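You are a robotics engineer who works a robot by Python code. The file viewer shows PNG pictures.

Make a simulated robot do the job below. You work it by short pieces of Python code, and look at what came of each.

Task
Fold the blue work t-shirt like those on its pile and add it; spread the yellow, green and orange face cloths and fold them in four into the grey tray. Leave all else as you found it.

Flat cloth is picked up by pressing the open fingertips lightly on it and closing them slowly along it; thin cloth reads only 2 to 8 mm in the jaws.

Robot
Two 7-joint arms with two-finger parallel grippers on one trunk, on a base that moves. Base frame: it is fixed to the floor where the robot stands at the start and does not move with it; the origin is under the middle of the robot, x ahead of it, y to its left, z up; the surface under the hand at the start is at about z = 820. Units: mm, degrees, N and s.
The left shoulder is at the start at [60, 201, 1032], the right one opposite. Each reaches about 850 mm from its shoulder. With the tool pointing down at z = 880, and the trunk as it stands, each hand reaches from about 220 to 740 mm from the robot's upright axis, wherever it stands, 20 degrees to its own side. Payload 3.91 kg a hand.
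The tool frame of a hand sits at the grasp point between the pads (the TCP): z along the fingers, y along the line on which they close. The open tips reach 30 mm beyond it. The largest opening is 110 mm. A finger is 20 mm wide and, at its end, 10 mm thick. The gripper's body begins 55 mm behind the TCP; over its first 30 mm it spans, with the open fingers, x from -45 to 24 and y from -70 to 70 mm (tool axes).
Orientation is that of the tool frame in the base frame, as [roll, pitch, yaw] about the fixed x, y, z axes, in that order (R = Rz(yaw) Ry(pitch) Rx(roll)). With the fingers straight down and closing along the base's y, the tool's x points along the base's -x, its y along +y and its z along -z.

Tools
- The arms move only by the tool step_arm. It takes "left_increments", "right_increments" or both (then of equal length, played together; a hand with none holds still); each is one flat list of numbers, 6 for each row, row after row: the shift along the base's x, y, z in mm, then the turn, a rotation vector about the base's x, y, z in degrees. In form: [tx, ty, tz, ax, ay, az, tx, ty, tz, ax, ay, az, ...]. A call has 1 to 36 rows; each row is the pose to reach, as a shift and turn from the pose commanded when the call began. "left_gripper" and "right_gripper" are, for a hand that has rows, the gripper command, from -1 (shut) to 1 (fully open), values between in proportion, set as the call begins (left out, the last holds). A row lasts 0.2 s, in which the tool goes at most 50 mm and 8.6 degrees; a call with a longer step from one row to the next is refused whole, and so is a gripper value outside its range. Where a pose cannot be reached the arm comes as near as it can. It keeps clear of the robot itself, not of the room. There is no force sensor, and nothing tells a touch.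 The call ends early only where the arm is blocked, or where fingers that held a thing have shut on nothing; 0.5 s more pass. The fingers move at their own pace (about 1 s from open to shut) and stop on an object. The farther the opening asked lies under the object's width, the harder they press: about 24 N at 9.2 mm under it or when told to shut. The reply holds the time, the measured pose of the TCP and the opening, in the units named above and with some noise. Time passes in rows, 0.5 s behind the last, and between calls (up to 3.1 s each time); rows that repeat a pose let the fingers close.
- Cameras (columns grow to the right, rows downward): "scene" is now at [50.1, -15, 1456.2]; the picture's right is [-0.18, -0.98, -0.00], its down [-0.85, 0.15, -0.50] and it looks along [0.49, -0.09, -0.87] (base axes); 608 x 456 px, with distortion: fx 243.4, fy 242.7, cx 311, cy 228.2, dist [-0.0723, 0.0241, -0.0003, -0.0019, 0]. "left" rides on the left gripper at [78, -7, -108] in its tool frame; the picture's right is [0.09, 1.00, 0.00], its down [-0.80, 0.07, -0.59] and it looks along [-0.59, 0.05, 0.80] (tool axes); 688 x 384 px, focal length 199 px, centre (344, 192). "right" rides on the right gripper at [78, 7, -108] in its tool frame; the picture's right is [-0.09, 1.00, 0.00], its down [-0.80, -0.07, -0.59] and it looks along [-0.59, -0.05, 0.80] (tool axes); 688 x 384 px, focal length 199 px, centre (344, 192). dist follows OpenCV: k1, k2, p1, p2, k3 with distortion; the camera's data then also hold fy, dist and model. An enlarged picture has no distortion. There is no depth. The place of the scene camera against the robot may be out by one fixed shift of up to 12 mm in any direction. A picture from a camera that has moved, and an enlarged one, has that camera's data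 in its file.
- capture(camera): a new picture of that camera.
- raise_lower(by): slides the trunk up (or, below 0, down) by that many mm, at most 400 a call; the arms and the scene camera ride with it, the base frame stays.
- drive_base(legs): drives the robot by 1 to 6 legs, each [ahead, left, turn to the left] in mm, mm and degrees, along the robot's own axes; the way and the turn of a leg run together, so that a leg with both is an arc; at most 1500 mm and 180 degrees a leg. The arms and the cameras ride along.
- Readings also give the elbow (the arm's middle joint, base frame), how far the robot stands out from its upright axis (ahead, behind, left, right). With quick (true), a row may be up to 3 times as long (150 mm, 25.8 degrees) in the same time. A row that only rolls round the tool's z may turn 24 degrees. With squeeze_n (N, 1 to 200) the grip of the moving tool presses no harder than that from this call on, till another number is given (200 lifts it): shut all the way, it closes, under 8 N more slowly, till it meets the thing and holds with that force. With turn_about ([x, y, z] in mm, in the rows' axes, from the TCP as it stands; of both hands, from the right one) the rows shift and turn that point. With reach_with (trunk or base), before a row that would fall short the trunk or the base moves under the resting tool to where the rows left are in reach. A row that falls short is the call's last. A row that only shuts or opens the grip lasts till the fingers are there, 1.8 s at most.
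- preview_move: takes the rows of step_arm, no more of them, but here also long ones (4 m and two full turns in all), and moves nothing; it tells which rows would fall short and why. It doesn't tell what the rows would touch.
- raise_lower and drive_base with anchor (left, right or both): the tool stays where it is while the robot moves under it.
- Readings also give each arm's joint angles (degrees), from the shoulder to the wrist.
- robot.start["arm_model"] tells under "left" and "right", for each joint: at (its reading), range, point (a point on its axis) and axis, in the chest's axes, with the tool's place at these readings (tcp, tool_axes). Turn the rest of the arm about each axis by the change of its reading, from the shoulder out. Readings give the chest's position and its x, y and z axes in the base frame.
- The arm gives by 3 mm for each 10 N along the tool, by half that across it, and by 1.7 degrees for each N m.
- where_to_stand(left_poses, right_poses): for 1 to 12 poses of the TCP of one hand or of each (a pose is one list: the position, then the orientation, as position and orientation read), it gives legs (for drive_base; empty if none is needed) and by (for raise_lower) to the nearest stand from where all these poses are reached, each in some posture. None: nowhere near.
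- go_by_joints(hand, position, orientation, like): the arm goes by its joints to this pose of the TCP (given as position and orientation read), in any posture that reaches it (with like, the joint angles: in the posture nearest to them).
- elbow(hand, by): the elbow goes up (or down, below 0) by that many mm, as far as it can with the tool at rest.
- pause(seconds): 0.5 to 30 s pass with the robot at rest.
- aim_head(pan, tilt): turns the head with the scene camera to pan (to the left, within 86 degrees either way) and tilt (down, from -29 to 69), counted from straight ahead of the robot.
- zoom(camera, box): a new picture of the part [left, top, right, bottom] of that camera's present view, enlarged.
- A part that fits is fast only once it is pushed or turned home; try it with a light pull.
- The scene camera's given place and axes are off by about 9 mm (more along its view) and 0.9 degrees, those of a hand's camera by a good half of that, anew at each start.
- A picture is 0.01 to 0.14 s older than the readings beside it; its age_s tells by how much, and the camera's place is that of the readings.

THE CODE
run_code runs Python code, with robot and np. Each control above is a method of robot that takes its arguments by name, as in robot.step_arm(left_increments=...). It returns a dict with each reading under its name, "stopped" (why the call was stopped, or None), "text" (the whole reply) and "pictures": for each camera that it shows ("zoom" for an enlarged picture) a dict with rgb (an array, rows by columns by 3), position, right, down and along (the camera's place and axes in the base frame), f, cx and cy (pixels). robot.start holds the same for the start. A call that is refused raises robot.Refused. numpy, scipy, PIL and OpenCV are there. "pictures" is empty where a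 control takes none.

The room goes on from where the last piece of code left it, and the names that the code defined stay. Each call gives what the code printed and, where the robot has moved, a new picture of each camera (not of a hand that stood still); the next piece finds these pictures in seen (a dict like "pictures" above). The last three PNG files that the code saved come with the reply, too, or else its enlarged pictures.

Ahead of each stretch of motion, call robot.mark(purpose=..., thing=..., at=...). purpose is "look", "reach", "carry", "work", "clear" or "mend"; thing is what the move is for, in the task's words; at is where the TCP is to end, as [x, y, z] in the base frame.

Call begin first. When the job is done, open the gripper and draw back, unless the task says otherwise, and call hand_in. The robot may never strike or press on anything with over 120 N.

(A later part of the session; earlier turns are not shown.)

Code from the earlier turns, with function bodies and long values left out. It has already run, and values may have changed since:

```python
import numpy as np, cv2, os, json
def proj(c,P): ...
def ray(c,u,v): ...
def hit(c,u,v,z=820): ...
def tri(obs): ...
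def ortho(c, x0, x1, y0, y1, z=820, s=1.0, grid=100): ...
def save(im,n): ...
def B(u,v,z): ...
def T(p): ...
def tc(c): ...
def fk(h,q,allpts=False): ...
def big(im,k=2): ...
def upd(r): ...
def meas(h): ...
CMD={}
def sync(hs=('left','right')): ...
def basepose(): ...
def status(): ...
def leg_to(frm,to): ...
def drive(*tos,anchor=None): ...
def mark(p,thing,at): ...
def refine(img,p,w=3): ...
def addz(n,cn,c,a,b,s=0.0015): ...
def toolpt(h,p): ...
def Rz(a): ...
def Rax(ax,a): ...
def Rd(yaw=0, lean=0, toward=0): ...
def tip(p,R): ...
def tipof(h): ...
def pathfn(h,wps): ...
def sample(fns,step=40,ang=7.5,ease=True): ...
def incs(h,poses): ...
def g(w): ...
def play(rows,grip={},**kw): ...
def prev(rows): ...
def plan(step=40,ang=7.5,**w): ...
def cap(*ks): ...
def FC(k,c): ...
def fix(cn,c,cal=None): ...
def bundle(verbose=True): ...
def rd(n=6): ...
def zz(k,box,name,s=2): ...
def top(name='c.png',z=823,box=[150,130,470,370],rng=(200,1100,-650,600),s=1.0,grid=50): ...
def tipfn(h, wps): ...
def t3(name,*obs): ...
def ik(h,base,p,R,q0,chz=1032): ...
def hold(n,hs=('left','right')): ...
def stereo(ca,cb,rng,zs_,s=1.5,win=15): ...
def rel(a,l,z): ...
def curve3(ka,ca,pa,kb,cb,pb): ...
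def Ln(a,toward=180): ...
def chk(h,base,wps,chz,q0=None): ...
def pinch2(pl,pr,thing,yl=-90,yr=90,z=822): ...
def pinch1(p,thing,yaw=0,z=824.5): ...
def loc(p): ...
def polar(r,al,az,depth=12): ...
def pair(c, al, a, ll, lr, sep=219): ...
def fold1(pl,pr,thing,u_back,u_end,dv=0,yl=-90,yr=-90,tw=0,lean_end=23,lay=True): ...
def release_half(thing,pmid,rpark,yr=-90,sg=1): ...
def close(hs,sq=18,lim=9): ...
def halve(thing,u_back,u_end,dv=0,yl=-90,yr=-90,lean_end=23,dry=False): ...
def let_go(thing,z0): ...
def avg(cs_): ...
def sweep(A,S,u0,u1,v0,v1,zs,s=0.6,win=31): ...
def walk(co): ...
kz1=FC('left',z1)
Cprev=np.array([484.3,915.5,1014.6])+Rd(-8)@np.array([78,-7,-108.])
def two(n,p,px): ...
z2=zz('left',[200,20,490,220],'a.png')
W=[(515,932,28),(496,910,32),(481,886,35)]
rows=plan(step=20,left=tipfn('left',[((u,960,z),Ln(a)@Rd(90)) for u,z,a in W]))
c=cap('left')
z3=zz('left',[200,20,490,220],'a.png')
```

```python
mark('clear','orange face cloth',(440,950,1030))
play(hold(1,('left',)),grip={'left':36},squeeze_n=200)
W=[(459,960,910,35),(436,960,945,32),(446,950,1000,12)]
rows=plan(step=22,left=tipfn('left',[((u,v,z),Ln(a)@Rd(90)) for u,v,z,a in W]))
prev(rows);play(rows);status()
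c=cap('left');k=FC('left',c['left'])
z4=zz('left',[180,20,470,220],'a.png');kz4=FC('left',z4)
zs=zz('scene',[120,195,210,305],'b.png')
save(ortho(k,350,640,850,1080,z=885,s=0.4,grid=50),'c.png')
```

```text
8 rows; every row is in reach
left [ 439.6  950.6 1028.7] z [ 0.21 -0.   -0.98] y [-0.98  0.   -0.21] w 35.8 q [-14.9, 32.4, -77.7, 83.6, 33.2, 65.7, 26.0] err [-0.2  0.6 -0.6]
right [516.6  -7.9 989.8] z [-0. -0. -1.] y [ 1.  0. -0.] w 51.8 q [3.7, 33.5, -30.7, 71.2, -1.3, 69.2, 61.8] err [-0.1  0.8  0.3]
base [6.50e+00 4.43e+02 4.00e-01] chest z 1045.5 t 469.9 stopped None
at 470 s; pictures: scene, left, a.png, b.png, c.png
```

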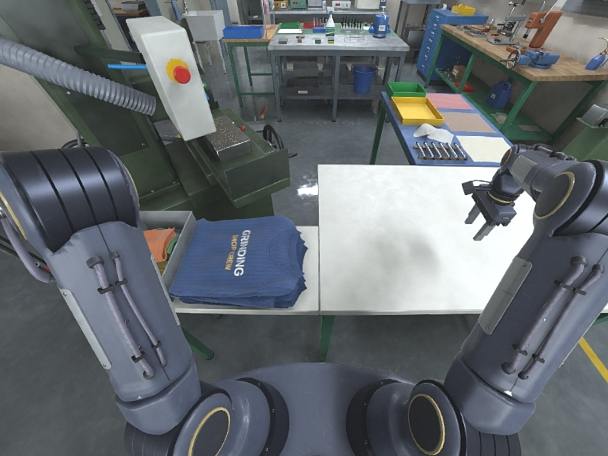

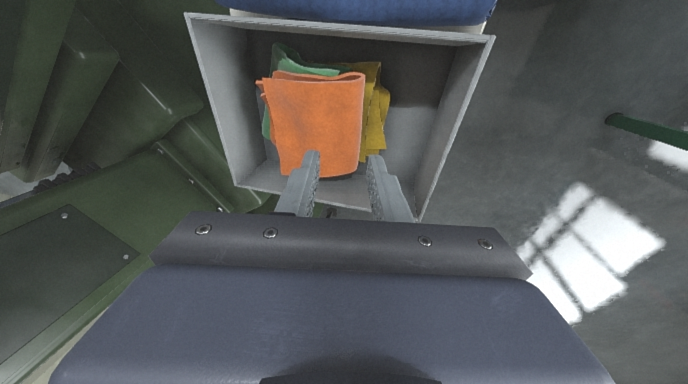

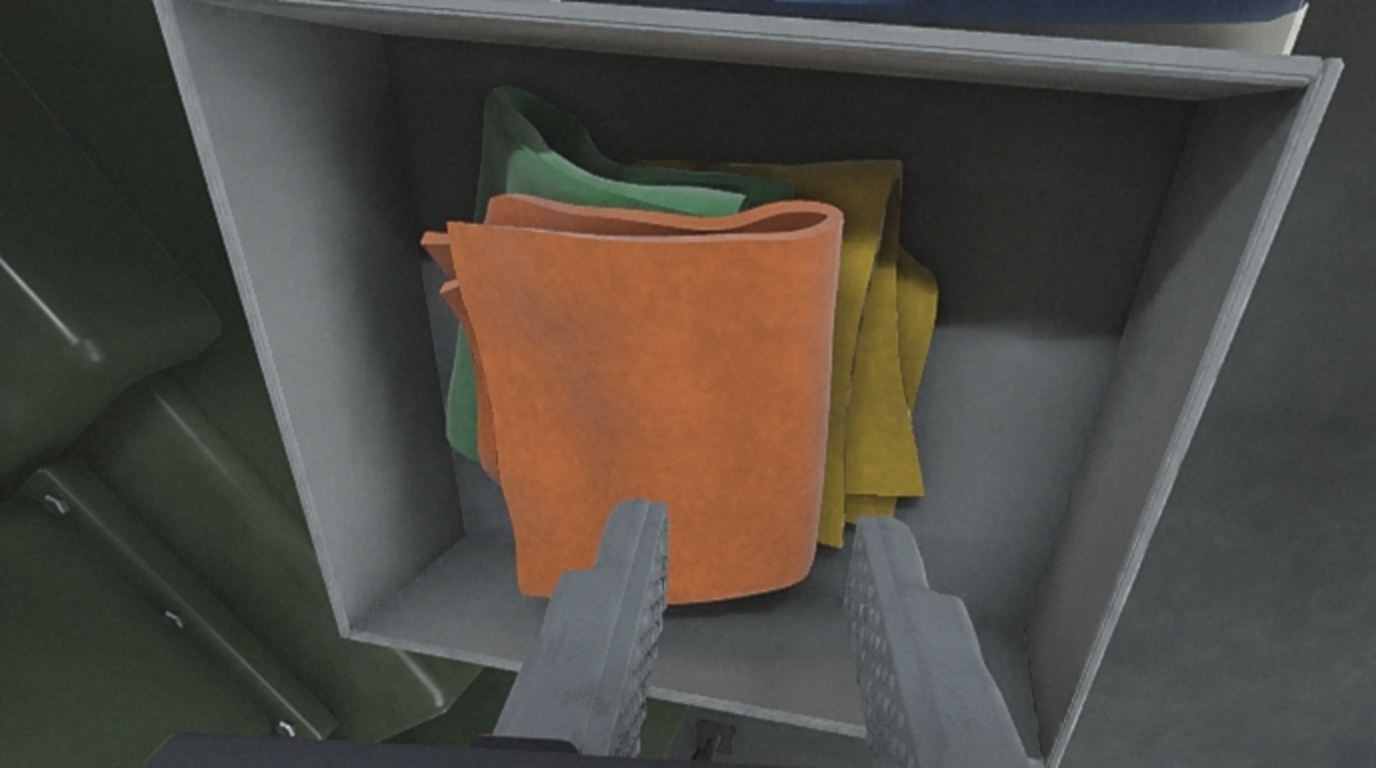

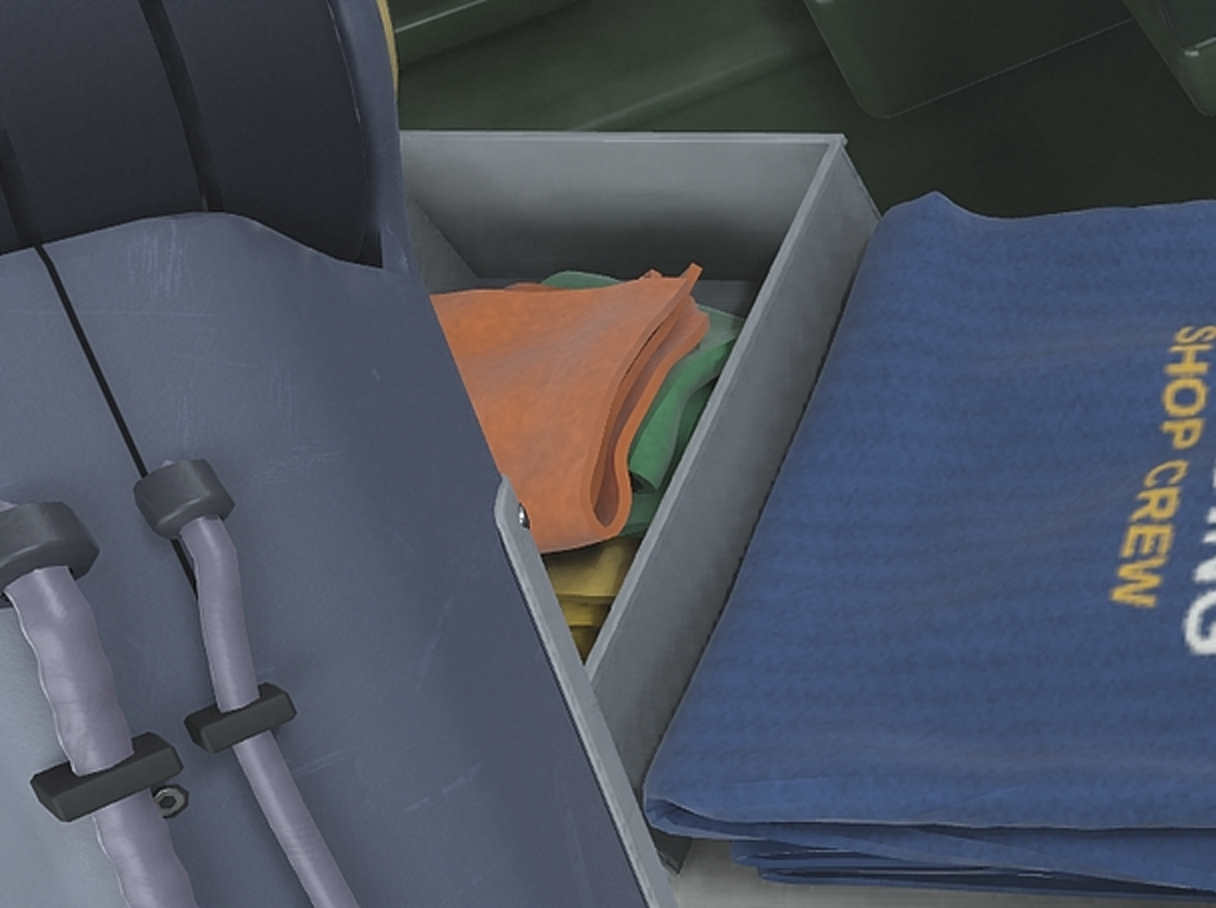

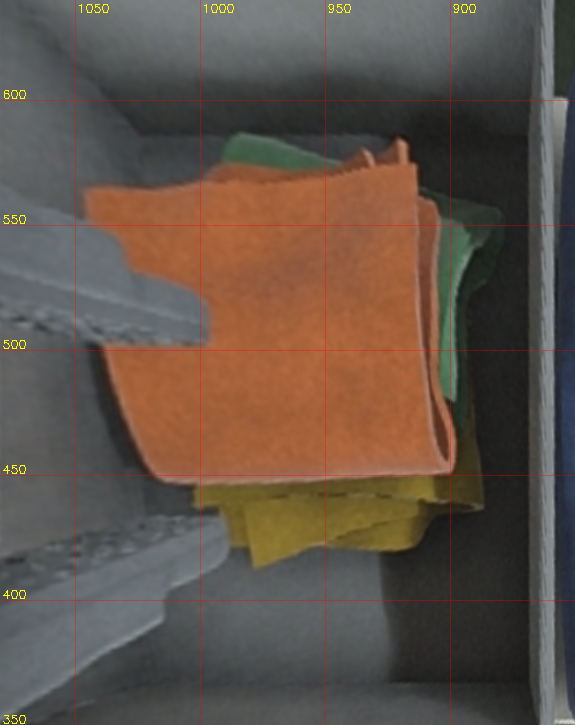

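```python
mark('clear','face cloths',(420,690,1075))
rows=plan(step=40,ang=8,left=tipfn('left',[((430,840,1035),Ln(5)@Rd(58)),((420,690,1045),Rd(20))]))
rows['right']=[CMD['right']]*len(rows['left'])
prev(rows);play(rows,grip={'left':110,'right':110});status()
c=cap()
save(big(c['left']['rgb'],2),'a.png')
zz('scene',[100,190,320,330],'b.png')
save(big(c['scene']['rgb'],2),'c.png')
```

```text
10 rows; every row is in reach
left [ 420.4  689.9 1074.7] z [-0.  0. -1.] y [-0.34  0.94  0.  ] w 109.6 q [-65.7, 26.2, -80.1, 98.9, 6.4, 72.0, 5.8] err [ 0.4 -0.1 -0.3]
right [516.6  -8.4 989.5] z [-0.01 -0.   -1.  ] y [ 1.    0.   -0.01] w 109.9 q [3.7, 33.7, -30.8, 71.0, -1.4, 69.4, 61.8] err [-0.1  0.3  0. ]
base [6.400e+00 4.431e+02 4.000e-01] chest z 1045.8 t 472.4 stopped None
at 472 s; pictures: scene, right, left, a.png, b.png, c.png
```

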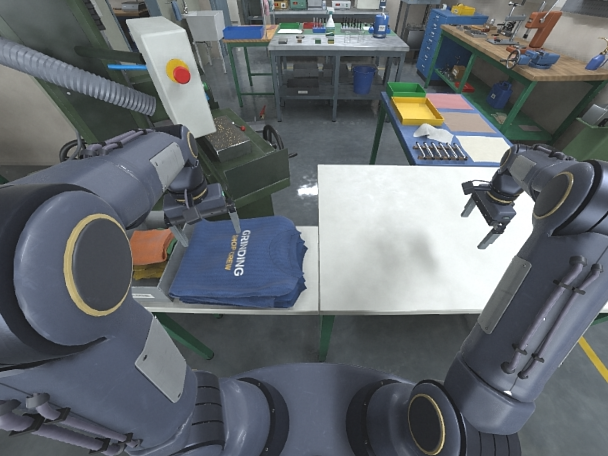

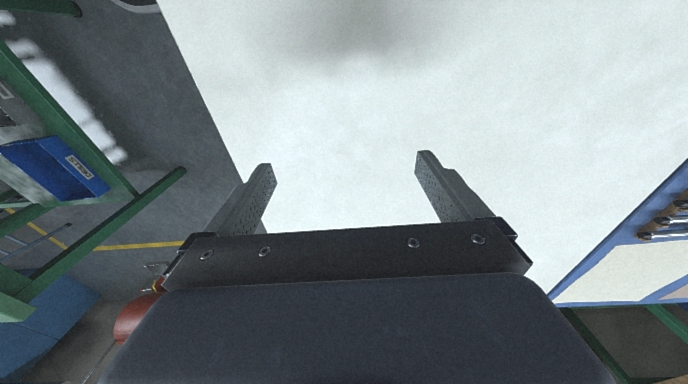

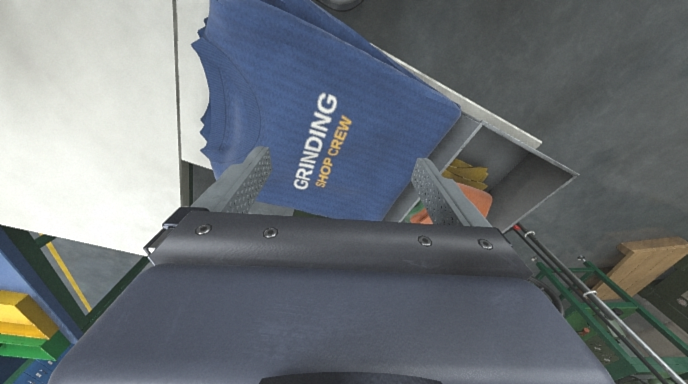

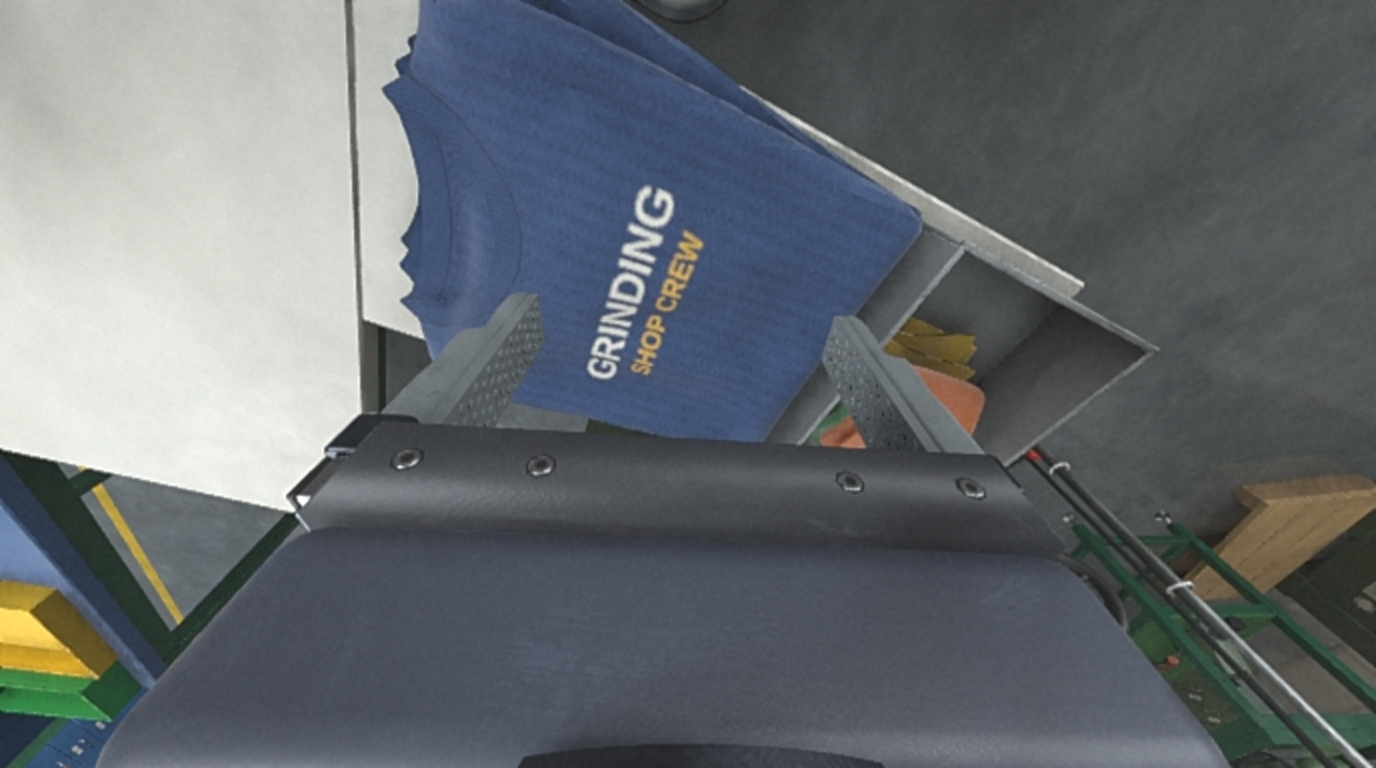

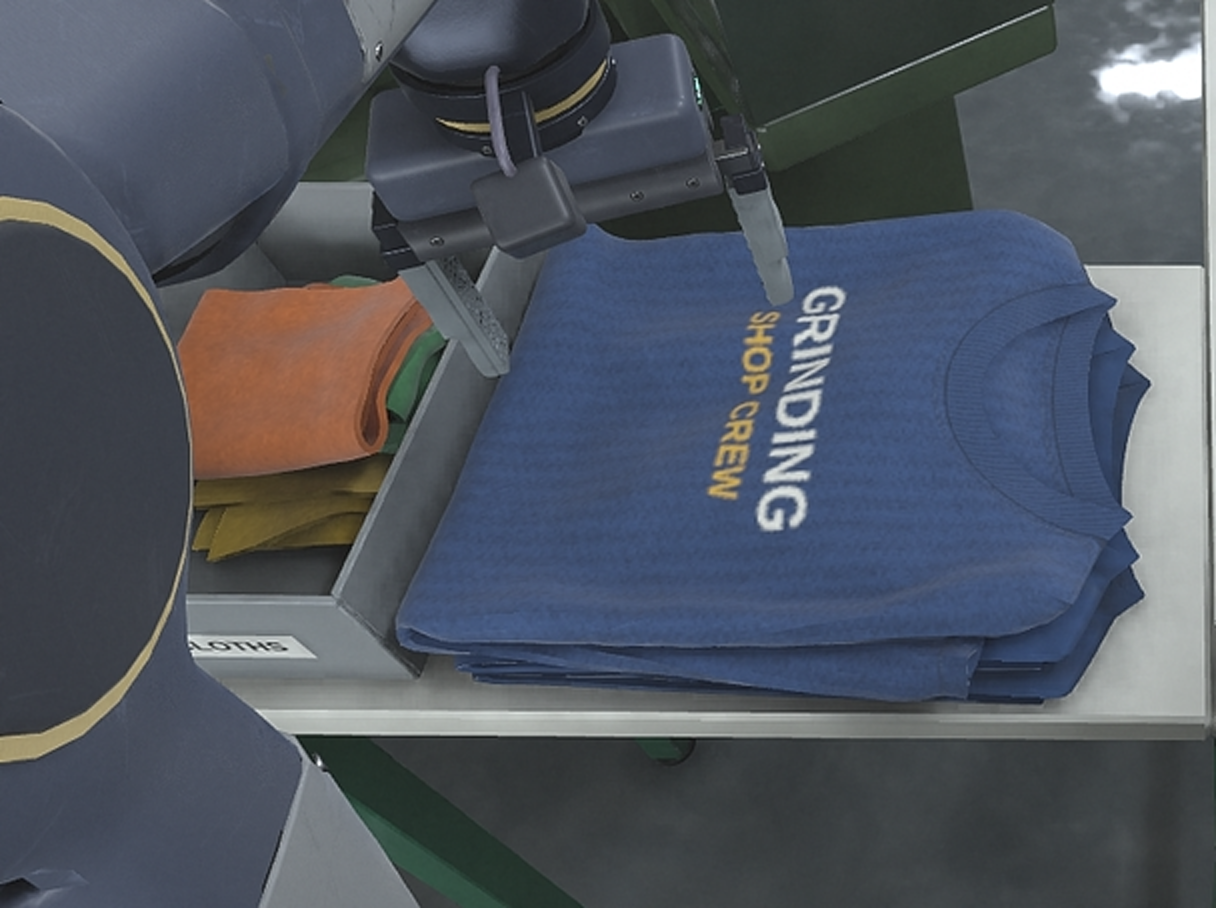

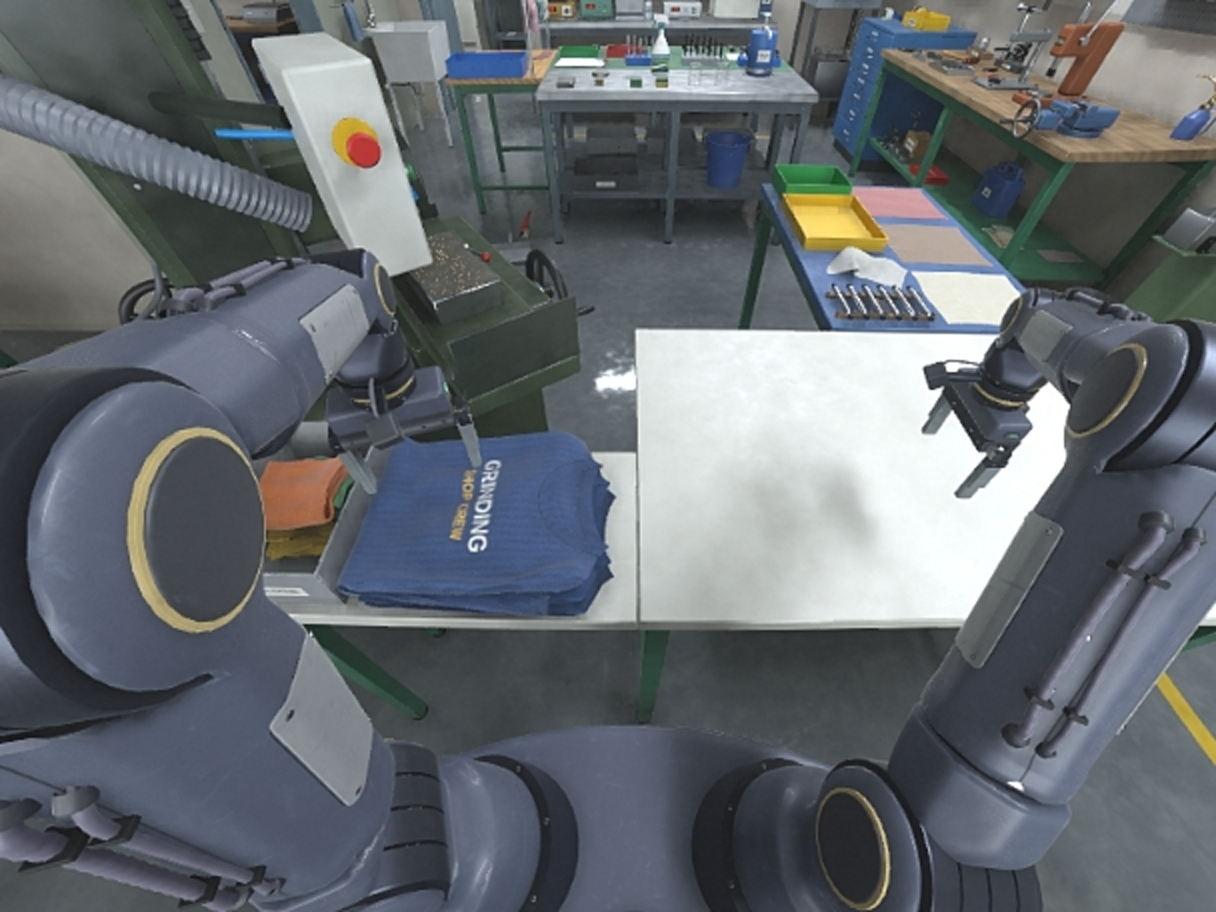

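Request:
hand_in()

```text
Handed in.
```

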